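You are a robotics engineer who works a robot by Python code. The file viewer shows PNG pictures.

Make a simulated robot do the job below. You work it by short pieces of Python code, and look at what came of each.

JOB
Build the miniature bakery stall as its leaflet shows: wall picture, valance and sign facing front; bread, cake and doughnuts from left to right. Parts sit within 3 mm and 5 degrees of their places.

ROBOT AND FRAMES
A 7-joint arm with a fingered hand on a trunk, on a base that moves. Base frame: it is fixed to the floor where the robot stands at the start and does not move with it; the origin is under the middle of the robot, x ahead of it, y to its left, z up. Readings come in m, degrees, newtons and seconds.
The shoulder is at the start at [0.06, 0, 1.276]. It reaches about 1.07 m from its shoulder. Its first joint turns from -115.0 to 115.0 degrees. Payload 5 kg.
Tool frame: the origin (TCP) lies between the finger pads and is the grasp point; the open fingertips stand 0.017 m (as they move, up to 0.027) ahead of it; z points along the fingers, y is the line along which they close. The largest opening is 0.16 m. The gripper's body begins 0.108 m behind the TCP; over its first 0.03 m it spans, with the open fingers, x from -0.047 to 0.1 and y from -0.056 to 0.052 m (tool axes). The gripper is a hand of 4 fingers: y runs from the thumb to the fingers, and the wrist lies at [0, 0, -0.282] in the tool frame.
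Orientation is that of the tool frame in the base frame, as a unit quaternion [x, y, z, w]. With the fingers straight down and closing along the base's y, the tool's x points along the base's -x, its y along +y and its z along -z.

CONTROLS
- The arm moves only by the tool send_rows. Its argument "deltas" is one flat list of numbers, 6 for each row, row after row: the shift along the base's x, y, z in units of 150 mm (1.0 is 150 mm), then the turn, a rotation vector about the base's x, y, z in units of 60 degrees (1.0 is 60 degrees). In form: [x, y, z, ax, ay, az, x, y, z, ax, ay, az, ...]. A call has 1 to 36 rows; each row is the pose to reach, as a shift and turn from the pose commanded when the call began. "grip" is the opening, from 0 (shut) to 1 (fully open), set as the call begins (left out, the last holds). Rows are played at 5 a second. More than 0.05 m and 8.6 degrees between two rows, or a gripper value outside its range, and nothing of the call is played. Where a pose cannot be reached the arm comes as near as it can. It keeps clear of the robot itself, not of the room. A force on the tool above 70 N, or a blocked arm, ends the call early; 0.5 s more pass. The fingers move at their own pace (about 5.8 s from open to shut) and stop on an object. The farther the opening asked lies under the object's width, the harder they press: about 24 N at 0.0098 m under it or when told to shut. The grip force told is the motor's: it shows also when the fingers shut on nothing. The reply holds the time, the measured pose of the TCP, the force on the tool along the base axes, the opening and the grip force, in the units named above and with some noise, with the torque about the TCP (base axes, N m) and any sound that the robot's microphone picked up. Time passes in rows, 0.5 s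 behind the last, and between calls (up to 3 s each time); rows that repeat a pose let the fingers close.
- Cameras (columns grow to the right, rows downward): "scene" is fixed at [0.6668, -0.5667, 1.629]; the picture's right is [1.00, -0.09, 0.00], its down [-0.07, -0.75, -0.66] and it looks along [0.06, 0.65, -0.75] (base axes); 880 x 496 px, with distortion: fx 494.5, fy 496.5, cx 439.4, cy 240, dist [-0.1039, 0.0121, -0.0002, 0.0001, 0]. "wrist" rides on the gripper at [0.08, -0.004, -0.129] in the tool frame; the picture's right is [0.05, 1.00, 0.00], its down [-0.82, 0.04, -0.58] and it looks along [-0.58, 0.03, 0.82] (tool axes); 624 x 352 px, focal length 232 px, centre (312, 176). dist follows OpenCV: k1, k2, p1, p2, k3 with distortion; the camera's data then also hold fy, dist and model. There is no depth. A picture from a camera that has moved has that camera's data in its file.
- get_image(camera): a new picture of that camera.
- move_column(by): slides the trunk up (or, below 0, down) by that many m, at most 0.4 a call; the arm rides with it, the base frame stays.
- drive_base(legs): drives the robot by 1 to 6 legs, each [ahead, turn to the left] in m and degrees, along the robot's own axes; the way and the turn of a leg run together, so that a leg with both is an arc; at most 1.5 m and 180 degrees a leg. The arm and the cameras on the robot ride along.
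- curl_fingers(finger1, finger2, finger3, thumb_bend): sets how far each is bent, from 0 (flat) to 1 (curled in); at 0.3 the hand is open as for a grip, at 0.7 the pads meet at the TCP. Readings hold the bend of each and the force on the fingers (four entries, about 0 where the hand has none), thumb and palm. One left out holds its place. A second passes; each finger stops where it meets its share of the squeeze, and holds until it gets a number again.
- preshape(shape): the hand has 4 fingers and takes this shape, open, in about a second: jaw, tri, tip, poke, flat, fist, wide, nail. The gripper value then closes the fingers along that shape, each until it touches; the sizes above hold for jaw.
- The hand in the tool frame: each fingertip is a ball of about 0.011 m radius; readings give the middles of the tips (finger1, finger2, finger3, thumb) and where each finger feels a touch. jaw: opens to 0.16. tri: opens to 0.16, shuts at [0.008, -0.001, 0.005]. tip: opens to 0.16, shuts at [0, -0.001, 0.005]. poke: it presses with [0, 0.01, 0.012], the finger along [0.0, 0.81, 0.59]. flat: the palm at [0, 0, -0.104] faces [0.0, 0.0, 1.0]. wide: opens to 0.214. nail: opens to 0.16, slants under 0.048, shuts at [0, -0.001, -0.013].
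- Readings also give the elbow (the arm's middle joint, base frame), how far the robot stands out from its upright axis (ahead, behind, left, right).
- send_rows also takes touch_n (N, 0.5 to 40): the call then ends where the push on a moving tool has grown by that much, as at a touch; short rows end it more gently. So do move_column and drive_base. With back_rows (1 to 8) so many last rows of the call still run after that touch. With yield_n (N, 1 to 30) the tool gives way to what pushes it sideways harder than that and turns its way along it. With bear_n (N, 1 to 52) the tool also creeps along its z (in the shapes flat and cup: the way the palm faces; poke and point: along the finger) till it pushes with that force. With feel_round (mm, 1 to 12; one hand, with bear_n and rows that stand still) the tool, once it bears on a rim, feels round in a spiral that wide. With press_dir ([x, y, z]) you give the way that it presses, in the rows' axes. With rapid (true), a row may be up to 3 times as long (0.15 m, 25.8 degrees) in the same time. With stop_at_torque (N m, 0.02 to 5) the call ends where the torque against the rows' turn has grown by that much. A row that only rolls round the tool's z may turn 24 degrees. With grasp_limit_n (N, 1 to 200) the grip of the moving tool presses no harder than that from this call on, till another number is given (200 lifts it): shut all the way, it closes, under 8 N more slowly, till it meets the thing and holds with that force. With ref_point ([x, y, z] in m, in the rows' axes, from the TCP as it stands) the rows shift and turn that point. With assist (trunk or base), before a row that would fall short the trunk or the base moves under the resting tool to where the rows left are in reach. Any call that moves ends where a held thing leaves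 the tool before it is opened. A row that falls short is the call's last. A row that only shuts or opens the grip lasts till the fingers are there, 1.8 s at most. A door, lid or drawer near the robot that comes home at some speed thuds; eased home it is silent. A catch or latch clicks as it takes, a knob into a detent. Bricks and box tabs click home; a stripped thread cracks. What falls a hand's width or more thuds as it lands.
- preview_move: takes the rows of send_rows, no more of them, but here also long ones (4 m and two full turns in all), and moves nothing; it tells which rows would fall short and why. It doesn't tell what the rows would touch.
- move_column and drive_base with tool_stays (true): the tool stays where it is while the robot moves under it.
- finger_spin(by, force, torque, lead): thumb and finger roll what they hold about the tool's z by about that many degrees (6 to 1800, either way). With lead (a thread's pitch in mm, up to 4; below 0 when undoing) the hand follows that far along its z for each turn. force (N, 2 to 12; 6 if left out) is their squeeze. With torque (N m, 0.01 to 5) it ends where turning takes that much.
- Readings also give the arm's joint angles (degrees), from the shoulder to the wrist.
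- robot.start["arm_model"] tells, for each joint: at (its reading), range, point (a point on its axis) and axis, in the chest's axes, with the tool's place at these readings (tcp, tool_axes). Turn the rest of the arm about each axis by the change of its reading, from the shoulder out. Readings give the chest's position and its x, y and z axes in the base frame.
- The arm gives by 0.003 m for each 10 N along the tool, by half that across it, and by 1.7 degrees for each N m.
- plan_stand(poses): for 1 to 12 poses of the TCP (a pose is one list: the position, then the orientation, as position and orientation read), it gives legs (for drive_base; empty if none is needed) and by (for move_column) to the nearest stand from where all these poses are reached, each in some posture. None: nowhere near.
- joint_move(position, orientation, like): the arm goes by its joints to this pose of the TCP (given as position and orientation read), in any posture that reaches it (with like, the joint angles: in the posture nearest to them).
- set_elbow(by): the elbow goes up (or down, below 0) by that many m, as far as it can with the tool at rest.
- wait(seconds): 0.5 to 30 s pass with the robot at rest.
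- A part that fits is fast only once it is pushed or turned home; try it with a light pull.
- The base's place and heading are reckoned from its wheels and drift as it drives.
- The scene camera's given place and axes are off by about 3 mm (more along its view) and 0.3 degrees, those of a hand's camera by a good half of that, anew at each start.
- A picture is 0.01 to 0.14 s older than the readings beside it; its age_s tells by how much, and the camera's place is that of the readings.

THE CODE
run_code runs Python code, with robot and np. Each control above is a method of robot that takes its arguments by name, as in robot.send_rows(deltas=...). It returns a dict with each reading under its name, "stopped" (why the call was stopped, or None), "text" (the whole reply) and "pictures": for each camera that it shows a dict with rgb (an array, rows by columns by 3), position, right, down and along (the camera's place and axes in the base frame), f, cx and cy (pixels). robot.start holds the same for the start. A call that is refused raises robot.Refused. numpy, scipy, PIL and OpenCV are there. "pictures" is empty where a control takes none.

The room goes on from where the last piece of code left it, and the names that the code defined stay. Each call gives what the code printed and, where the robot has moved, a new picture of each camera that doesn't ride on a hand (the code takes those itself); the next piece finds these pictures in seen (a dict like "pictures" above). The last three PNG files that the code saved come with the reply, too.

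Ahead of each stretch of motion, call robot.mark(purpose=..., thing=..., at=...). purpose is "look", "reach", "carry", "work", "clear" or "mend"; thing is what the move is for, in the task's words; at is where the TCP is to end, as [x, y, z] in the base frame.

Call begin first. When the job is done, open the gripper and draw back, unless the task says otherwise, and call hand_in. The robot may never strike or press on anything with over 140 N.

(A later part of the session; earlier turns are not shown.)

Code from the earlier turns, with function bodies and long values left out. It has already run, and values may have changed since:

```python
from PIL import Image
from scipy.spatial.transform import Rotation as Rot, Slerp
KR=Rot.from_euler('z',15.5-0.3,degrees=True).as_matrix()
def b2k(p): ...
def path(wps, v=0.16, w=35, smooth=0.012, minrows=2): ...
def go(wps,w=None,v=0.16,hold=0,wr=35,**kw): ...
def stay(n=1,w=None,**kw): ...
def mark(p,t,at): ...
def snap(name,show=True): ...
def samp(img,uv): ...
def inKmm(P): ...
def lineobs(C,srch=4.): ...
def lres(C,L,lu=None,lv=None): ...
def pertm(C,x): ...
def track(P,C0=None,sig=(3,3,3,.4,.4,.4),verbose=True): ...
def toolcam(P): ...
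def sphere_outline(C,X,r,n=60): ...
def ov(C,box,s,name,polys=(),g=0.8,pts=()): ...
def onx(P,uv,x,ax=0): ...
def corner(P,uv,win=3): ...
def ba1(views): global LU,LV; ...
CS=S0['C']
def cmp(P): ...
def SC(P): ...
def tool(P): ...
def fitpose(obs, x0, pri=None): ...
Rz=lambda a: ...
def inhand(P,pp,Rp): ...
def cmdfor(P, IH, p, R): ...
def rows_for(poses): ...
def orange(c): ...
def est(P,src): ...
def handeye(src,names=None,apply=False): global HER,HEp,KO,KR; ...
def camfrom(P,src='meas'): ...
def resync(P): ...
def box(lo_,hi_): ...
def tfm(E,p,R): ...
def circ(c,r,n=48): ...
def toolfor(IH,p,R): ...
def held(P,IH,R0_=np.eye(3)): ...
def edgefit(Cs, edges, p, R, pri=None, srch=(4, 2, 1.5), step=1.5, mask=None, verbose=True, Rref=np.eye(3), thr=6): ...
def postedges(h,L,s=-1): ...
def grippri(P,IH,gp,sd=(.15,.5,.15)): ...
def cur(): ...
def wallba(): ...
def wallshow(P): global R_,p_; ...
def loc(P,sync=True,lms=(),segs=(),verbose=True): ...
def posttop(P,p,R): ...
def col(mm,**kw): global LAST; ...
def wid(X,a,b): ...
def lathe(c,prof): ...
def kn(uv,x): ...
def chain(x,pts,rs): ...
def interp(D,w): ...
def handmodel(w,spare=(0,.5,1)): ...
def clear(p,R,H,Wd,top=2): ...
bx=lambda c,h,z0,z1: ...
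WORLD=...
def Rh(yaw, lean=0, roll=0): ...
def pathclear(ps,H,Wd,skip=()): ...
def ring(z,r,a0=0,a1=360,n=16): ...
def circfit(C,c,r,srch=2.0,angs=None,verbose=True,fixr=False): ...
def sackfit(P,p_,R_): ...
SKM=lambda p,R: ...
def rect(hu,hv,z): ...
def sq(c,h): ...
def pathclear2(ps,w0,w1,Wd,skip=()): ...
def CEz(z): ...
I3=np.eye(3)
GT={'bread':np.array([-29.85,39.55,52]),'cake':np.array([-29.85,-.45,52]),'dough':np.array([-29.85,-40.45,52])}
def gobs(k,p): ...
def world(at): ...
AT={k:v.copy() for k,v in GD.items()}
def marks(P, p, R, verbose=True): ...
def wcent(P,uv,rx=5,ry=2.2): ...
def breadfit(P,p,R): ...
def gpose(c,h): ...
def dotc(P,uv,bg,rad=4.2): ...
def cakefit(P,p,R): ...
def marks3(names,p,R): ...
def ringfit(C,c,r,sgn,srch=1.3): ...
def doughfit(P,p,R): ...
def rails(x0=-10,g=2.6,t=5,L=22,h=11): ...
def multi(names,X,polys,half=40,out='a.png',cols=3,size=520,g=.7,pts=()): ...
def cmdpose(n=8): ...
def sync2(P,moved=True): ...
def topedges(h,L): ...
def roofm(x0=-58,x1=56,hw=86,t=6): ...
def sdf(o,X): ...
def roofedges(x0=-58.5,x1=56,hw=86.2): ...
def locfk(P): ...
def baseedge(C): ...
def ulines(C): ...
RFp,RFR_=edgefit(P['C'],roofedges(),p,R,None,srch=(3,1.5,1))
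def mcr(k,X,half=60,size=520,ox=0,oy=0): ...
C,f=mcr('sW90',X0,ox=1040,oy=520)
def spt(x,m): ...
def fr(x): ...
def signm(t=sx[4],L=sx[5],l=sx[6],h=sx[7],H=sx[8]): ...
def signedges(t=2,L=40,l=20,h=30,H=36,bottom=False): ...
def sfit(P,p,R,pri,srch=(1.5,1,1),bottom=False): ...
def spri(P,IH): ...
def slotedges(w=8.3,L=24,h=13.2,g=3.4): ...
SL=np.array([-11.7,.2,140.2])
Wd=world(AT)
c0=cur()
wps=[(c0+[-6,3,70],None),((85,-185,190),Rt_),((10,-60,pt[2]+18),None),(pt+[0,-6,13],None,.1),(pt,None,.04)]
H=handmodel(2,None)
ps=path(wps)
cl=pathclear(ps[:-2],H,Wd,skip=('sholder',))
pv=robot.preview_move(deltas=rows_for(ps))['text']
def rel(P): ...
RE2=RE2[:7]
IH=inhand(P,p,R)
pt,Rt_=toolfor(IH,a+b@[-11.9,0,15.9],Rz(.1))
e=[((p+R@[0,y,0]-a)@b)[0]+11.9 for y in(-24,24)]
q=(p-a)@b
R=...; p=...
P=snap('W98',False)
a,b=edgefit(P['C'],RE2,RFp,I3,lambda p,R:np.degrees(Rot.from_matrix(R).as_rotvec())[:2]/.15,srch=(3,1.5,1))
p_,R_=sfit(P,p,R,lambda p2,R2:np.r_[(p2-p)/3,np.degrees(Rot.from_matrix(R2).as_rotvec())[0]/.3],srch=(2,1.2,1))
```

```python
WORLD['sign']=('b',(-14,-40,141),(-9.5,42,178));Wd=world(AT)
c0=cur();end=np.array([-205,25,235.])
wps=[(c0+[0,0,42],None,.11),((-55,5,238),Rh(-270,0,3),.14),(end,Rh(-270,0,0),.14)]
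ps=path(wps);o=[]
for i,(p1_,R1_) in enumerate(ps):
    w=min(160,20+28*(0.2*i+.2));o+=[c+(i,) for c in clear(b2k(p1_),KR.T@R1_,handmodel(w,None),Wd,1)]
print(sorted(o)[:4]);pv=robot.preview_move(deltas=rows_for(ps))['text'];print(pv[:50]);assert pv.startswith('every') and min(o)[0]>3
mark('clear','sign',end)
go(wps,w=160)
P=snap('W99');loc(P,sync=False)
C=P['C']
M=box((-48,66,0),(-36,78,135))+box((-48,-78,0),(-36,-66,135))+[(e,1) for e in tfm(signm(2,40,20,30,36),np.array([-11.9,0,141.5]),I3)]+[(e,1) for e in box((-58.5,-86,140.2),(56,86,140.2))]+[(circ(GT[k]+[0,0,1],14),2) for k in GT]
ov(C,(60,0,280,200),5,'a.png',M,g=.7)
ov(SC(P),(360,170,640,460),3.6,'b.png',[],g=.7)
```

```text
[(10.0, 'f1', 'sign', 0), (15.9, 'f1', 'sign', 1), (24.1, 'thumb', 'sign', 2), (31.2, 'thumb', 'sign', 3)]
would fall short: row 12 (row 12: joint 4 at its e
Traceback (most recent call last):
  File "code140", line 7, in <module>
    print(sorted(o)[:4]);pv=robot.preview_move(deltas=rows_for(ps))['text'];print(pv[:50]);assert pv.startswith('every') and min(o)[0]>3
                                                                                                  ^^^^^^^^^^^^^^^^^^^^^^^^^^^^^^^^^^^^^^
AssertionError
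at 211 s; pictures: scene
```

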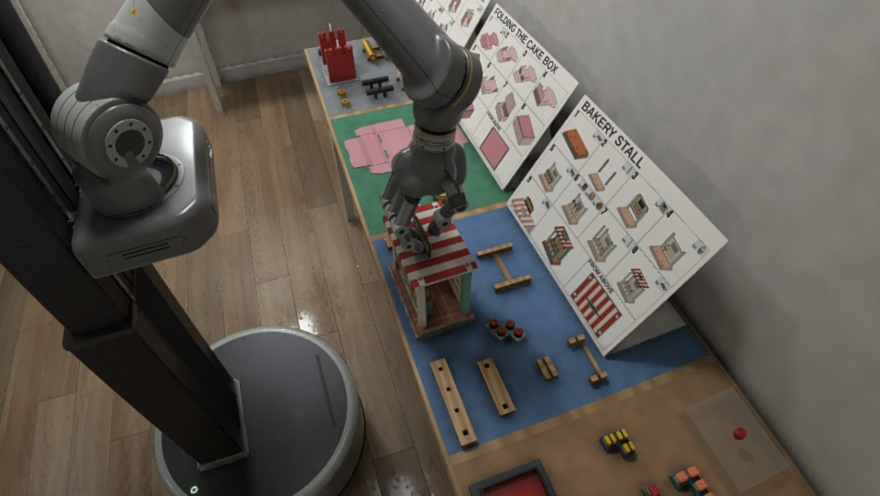

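```python
for end in([-165,20,265.],[-150,15,275.],[-130,10,285.]):
    wps=[(c0+[0,0,42],None,.11),((-50,4,242),Rh(-270,0,3),.14),(end,Rh(-270,0,0),.14)]
    ps=path(wps);pv=robot.preview_move(deltas=rows_for(ps))['text'];print(end,pv[:50])
    if pv.startswith('every'):break
assert pv.startswith('every')
mark('clear','sign',end)
go(wps,w=160)
P=snap('W99');locfk(P)
C=P['C']
M=box((-48,66,0),(-36,78,135))+box((-48,-78,0),(-36,-66,135))+[(e,1) for e in tfm(signm(2,40,20,30,36),np.array([-11.9,0,141.5]),I3)]+[(e,1) for e in box((-58.5,-86,140.2),(56,86,140.2))]+[(circ(GT[k]+[0,0,1],14),2) for k in GT]
ov(C,(60,0,280,200),5,'a.png',M,g=.7)
ov(SC(P),(360,170,640,460),3.6,'b.png',[],g=.7)
```

```text
[-165, 20, 265.0] every row is in reach
fingertips at the last pose,
t 213.8 K [-163.4   20.5  263.4] cmd [-165.   20.  265.] drot [-0.14 -0.3  -0.09] F [-0.2 -0.4  0.8] Tq [-0.   -0.05 -0.01] w 0.1595 ff 0.1 stop None
   tips [[0.0, 90.0, 6.0], [-1.0, -93.5, 4.0]] fF [0.1, 0.0, 0.0, 0.0, 0.0, 0.1] q [-68.6, 35.0, -111.1, 140.2, 18.8, 70.3, 92.3] chz 1.2296 {"joints allow a turn about the tool's z of": [170.0, -300.0]}
W99 cam in tool [  81.8   -4.7 -127.7] in cmd [  81.    -5.5 -126.3]
at 214 s; pictures: scene, w.png, a.png, b.png
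```

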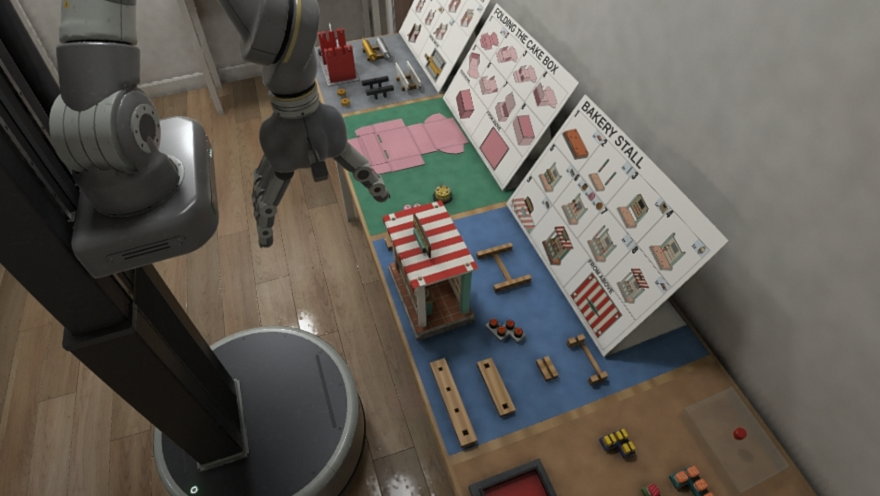

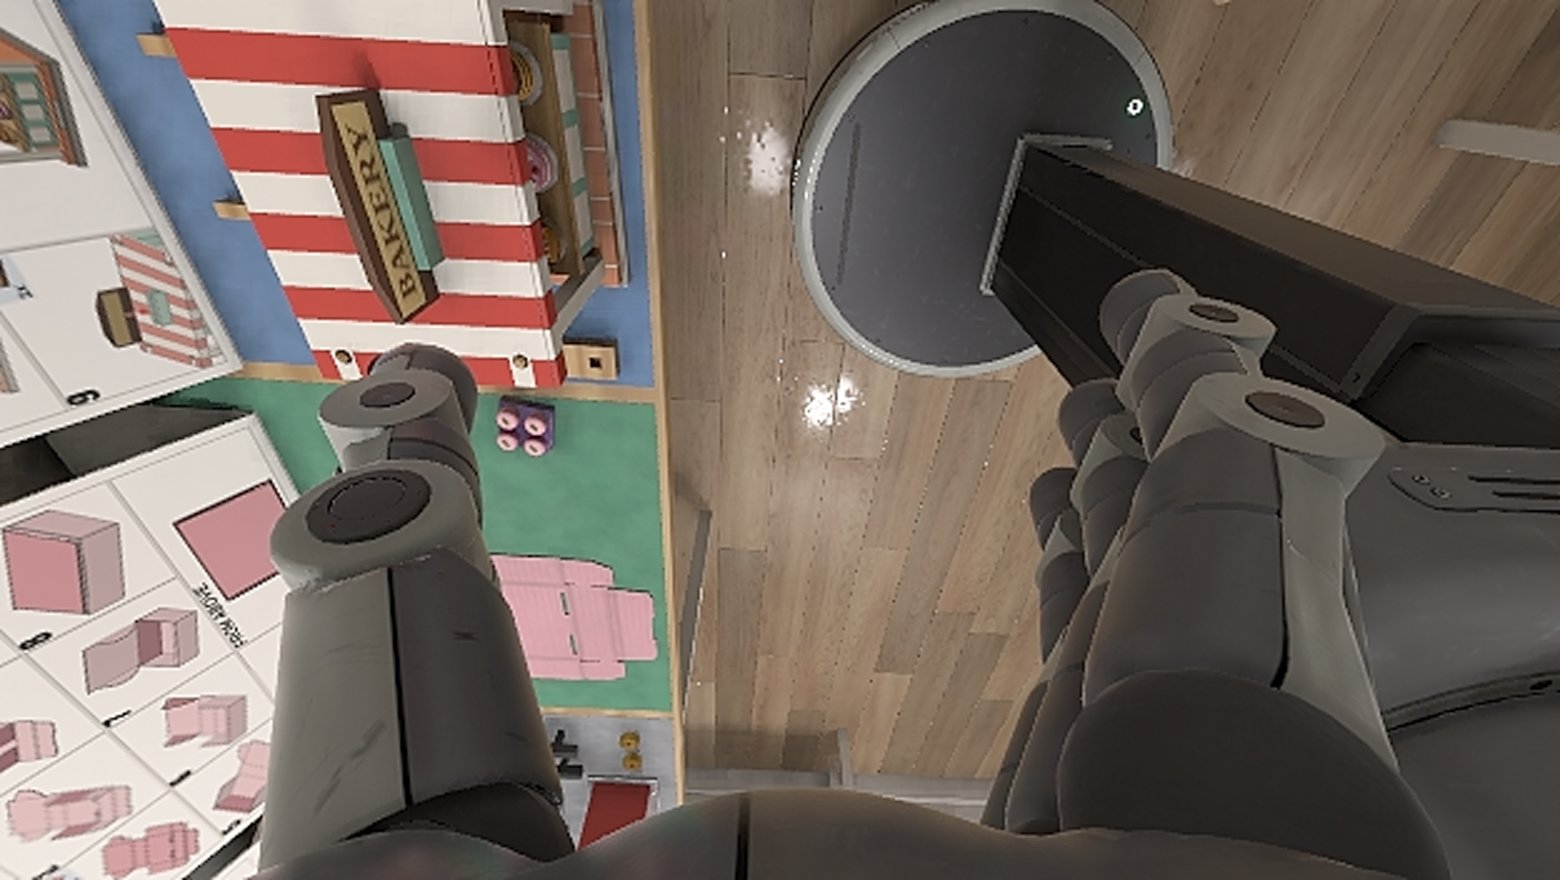

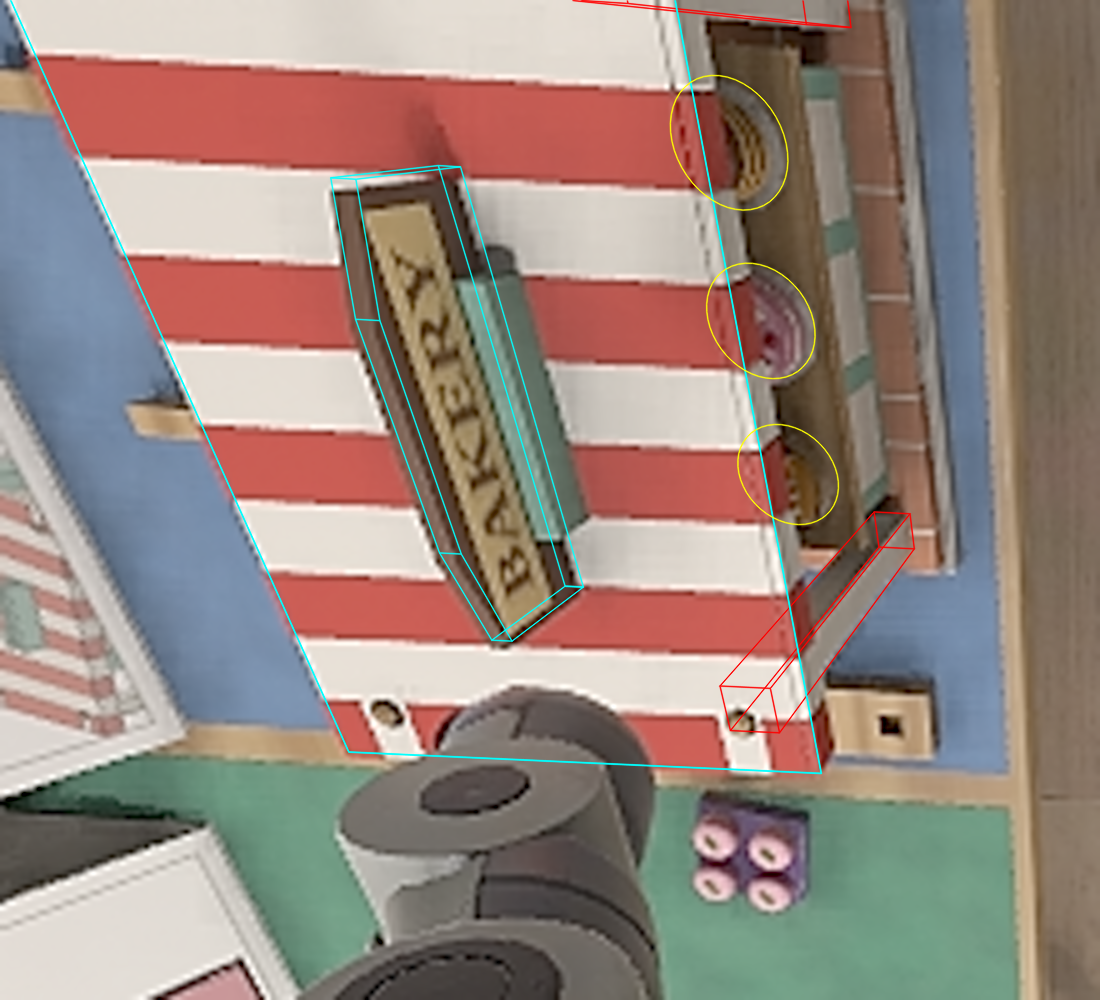

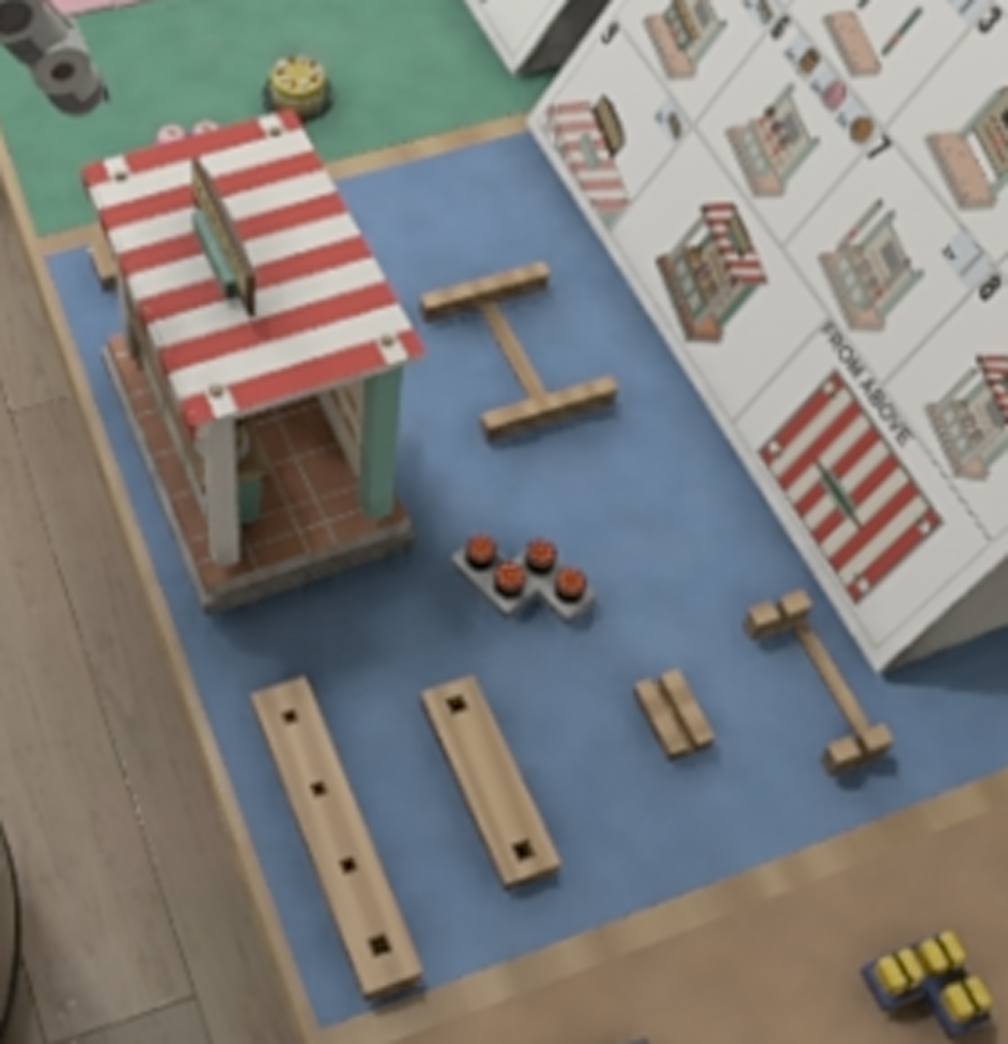

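```python
ys=[-86.2+172.4*i/11 for i in range(12)]
E=[[(56,-55,0),(56,70,0)],[(-58.5,-55,0),(-58.5,84,0)]]+[[(-52,y,0),(-26,y,0)] for y in ys[2:10]]+[[(30,y,0),(54,y,0)] for y in ys[2:10]]
a,b=edgefit(C,E,RFp,I3,None,srch=(2,1.2,1))
t,L_,l,h,H_=2,40,20,30,36
E=[[(-t,-L_,0),(-t,-L_,h)],[(-t,L_,0),(-t,L_,h)],[(-t,-L_,0),(-t,-27,0)],[(-t,33,0),(-t,L_,0)],[(t,-L_,h),(t,-l,H_)],[(t,-l,H_),(t,l,H_)],[(t,l,H_),(t,L_,h)],[(-t,-L_,h),(t,-L_,h)]]
p_,R_=edgefit(C,E,a+b@[-11.9,.9,1.5],b,lambda p,R:np.r_[(((p-a)@b)[0]+11.9)/.3,np.degrees(Rot.from_matrix(R@b.T).as_rotvec())/[.3,1.5,.4]],srch=(2,1.2,1))
print('sign vs slot',((p_-a)@b-[-11.9,0,0]).round(2),np.degrees(Rot.from_matrix(b.T@R_).as_rotvec()).round(2))
Image.fromarray(np.vstack([CS['fl'][:,280:],P['scene']['fl'][:,280:]]).clip(0,255).astype(np.uint8)).resize((900,1488),Image.LANCZOS).save('a.png')
```

```text
edgefit [  0.63   1.27 139.89] [-0.19 -0.51  0.11] sd [0.26 0.09 0.4  0.29 0.23 0.07] res [-0.1, 0.0, -0.1, -0.0, 0.0, 0.0, 0.0, 0.0, 0.1, 0.0, 0.1, 0.1, 0.0, 0.0, -0.1, -0.1, -0.0, -0.1]
edgefit [-11.36   1.33 142.51] [-0.25 -0.05  0.11] sd [0.25 0.16 0.46 0.23 0.34 0.18] res [-0.3, 0.0, 0.0, 0.0, 0.3, -0.2, 0.0, 0.1]
sign vs slot [-0.07  0.07  2.73] [-0.06  0.46 -0.  ]
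at 214 s; pictures: a.png
```

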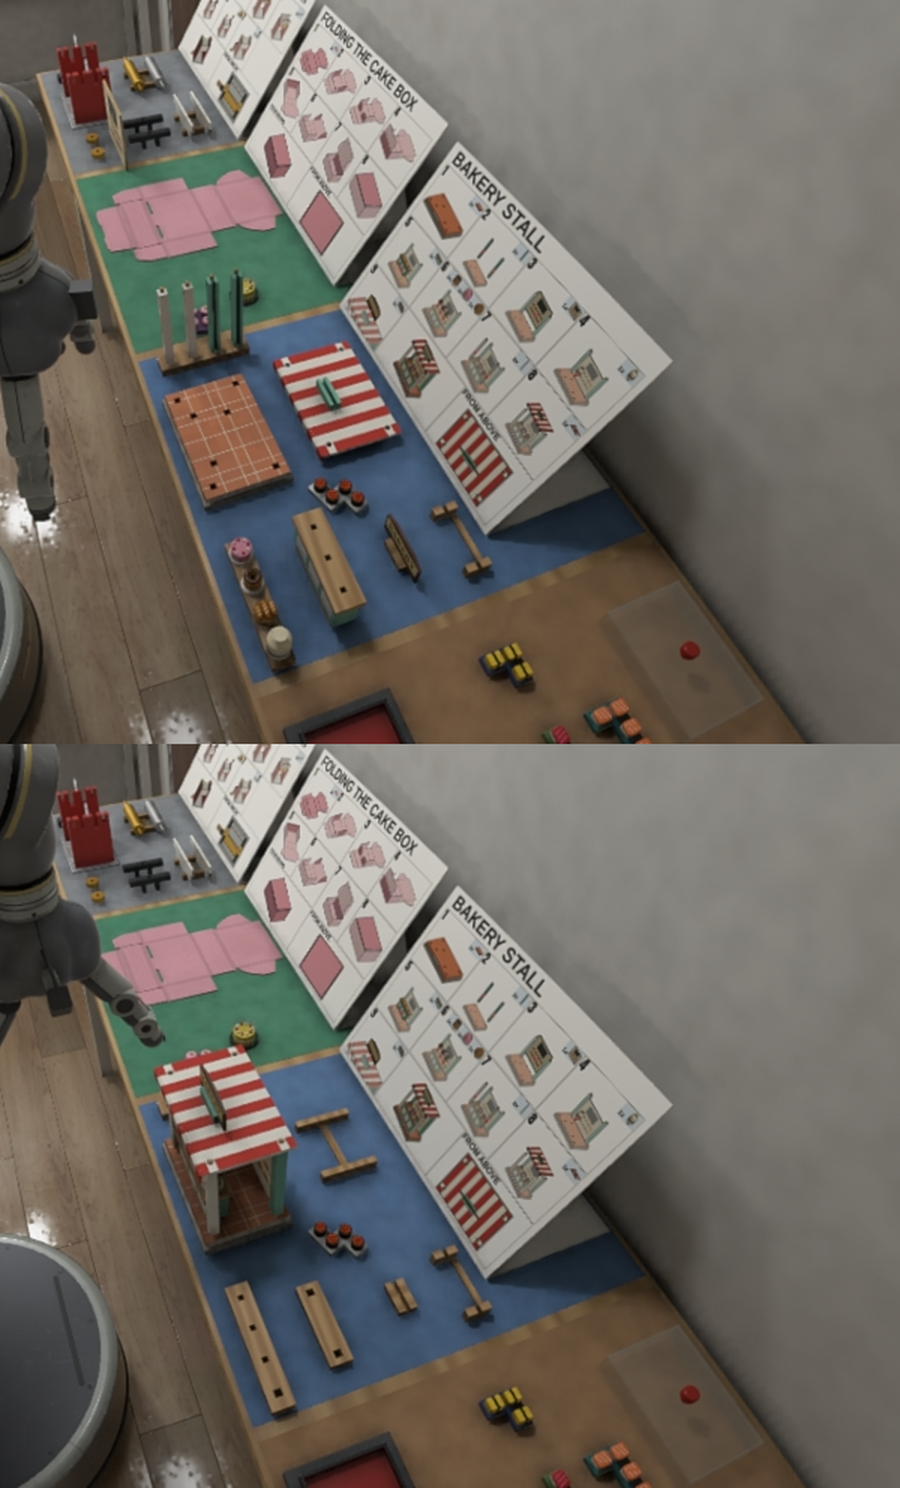

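Request:
hand_in()

```text
Handed in.
```

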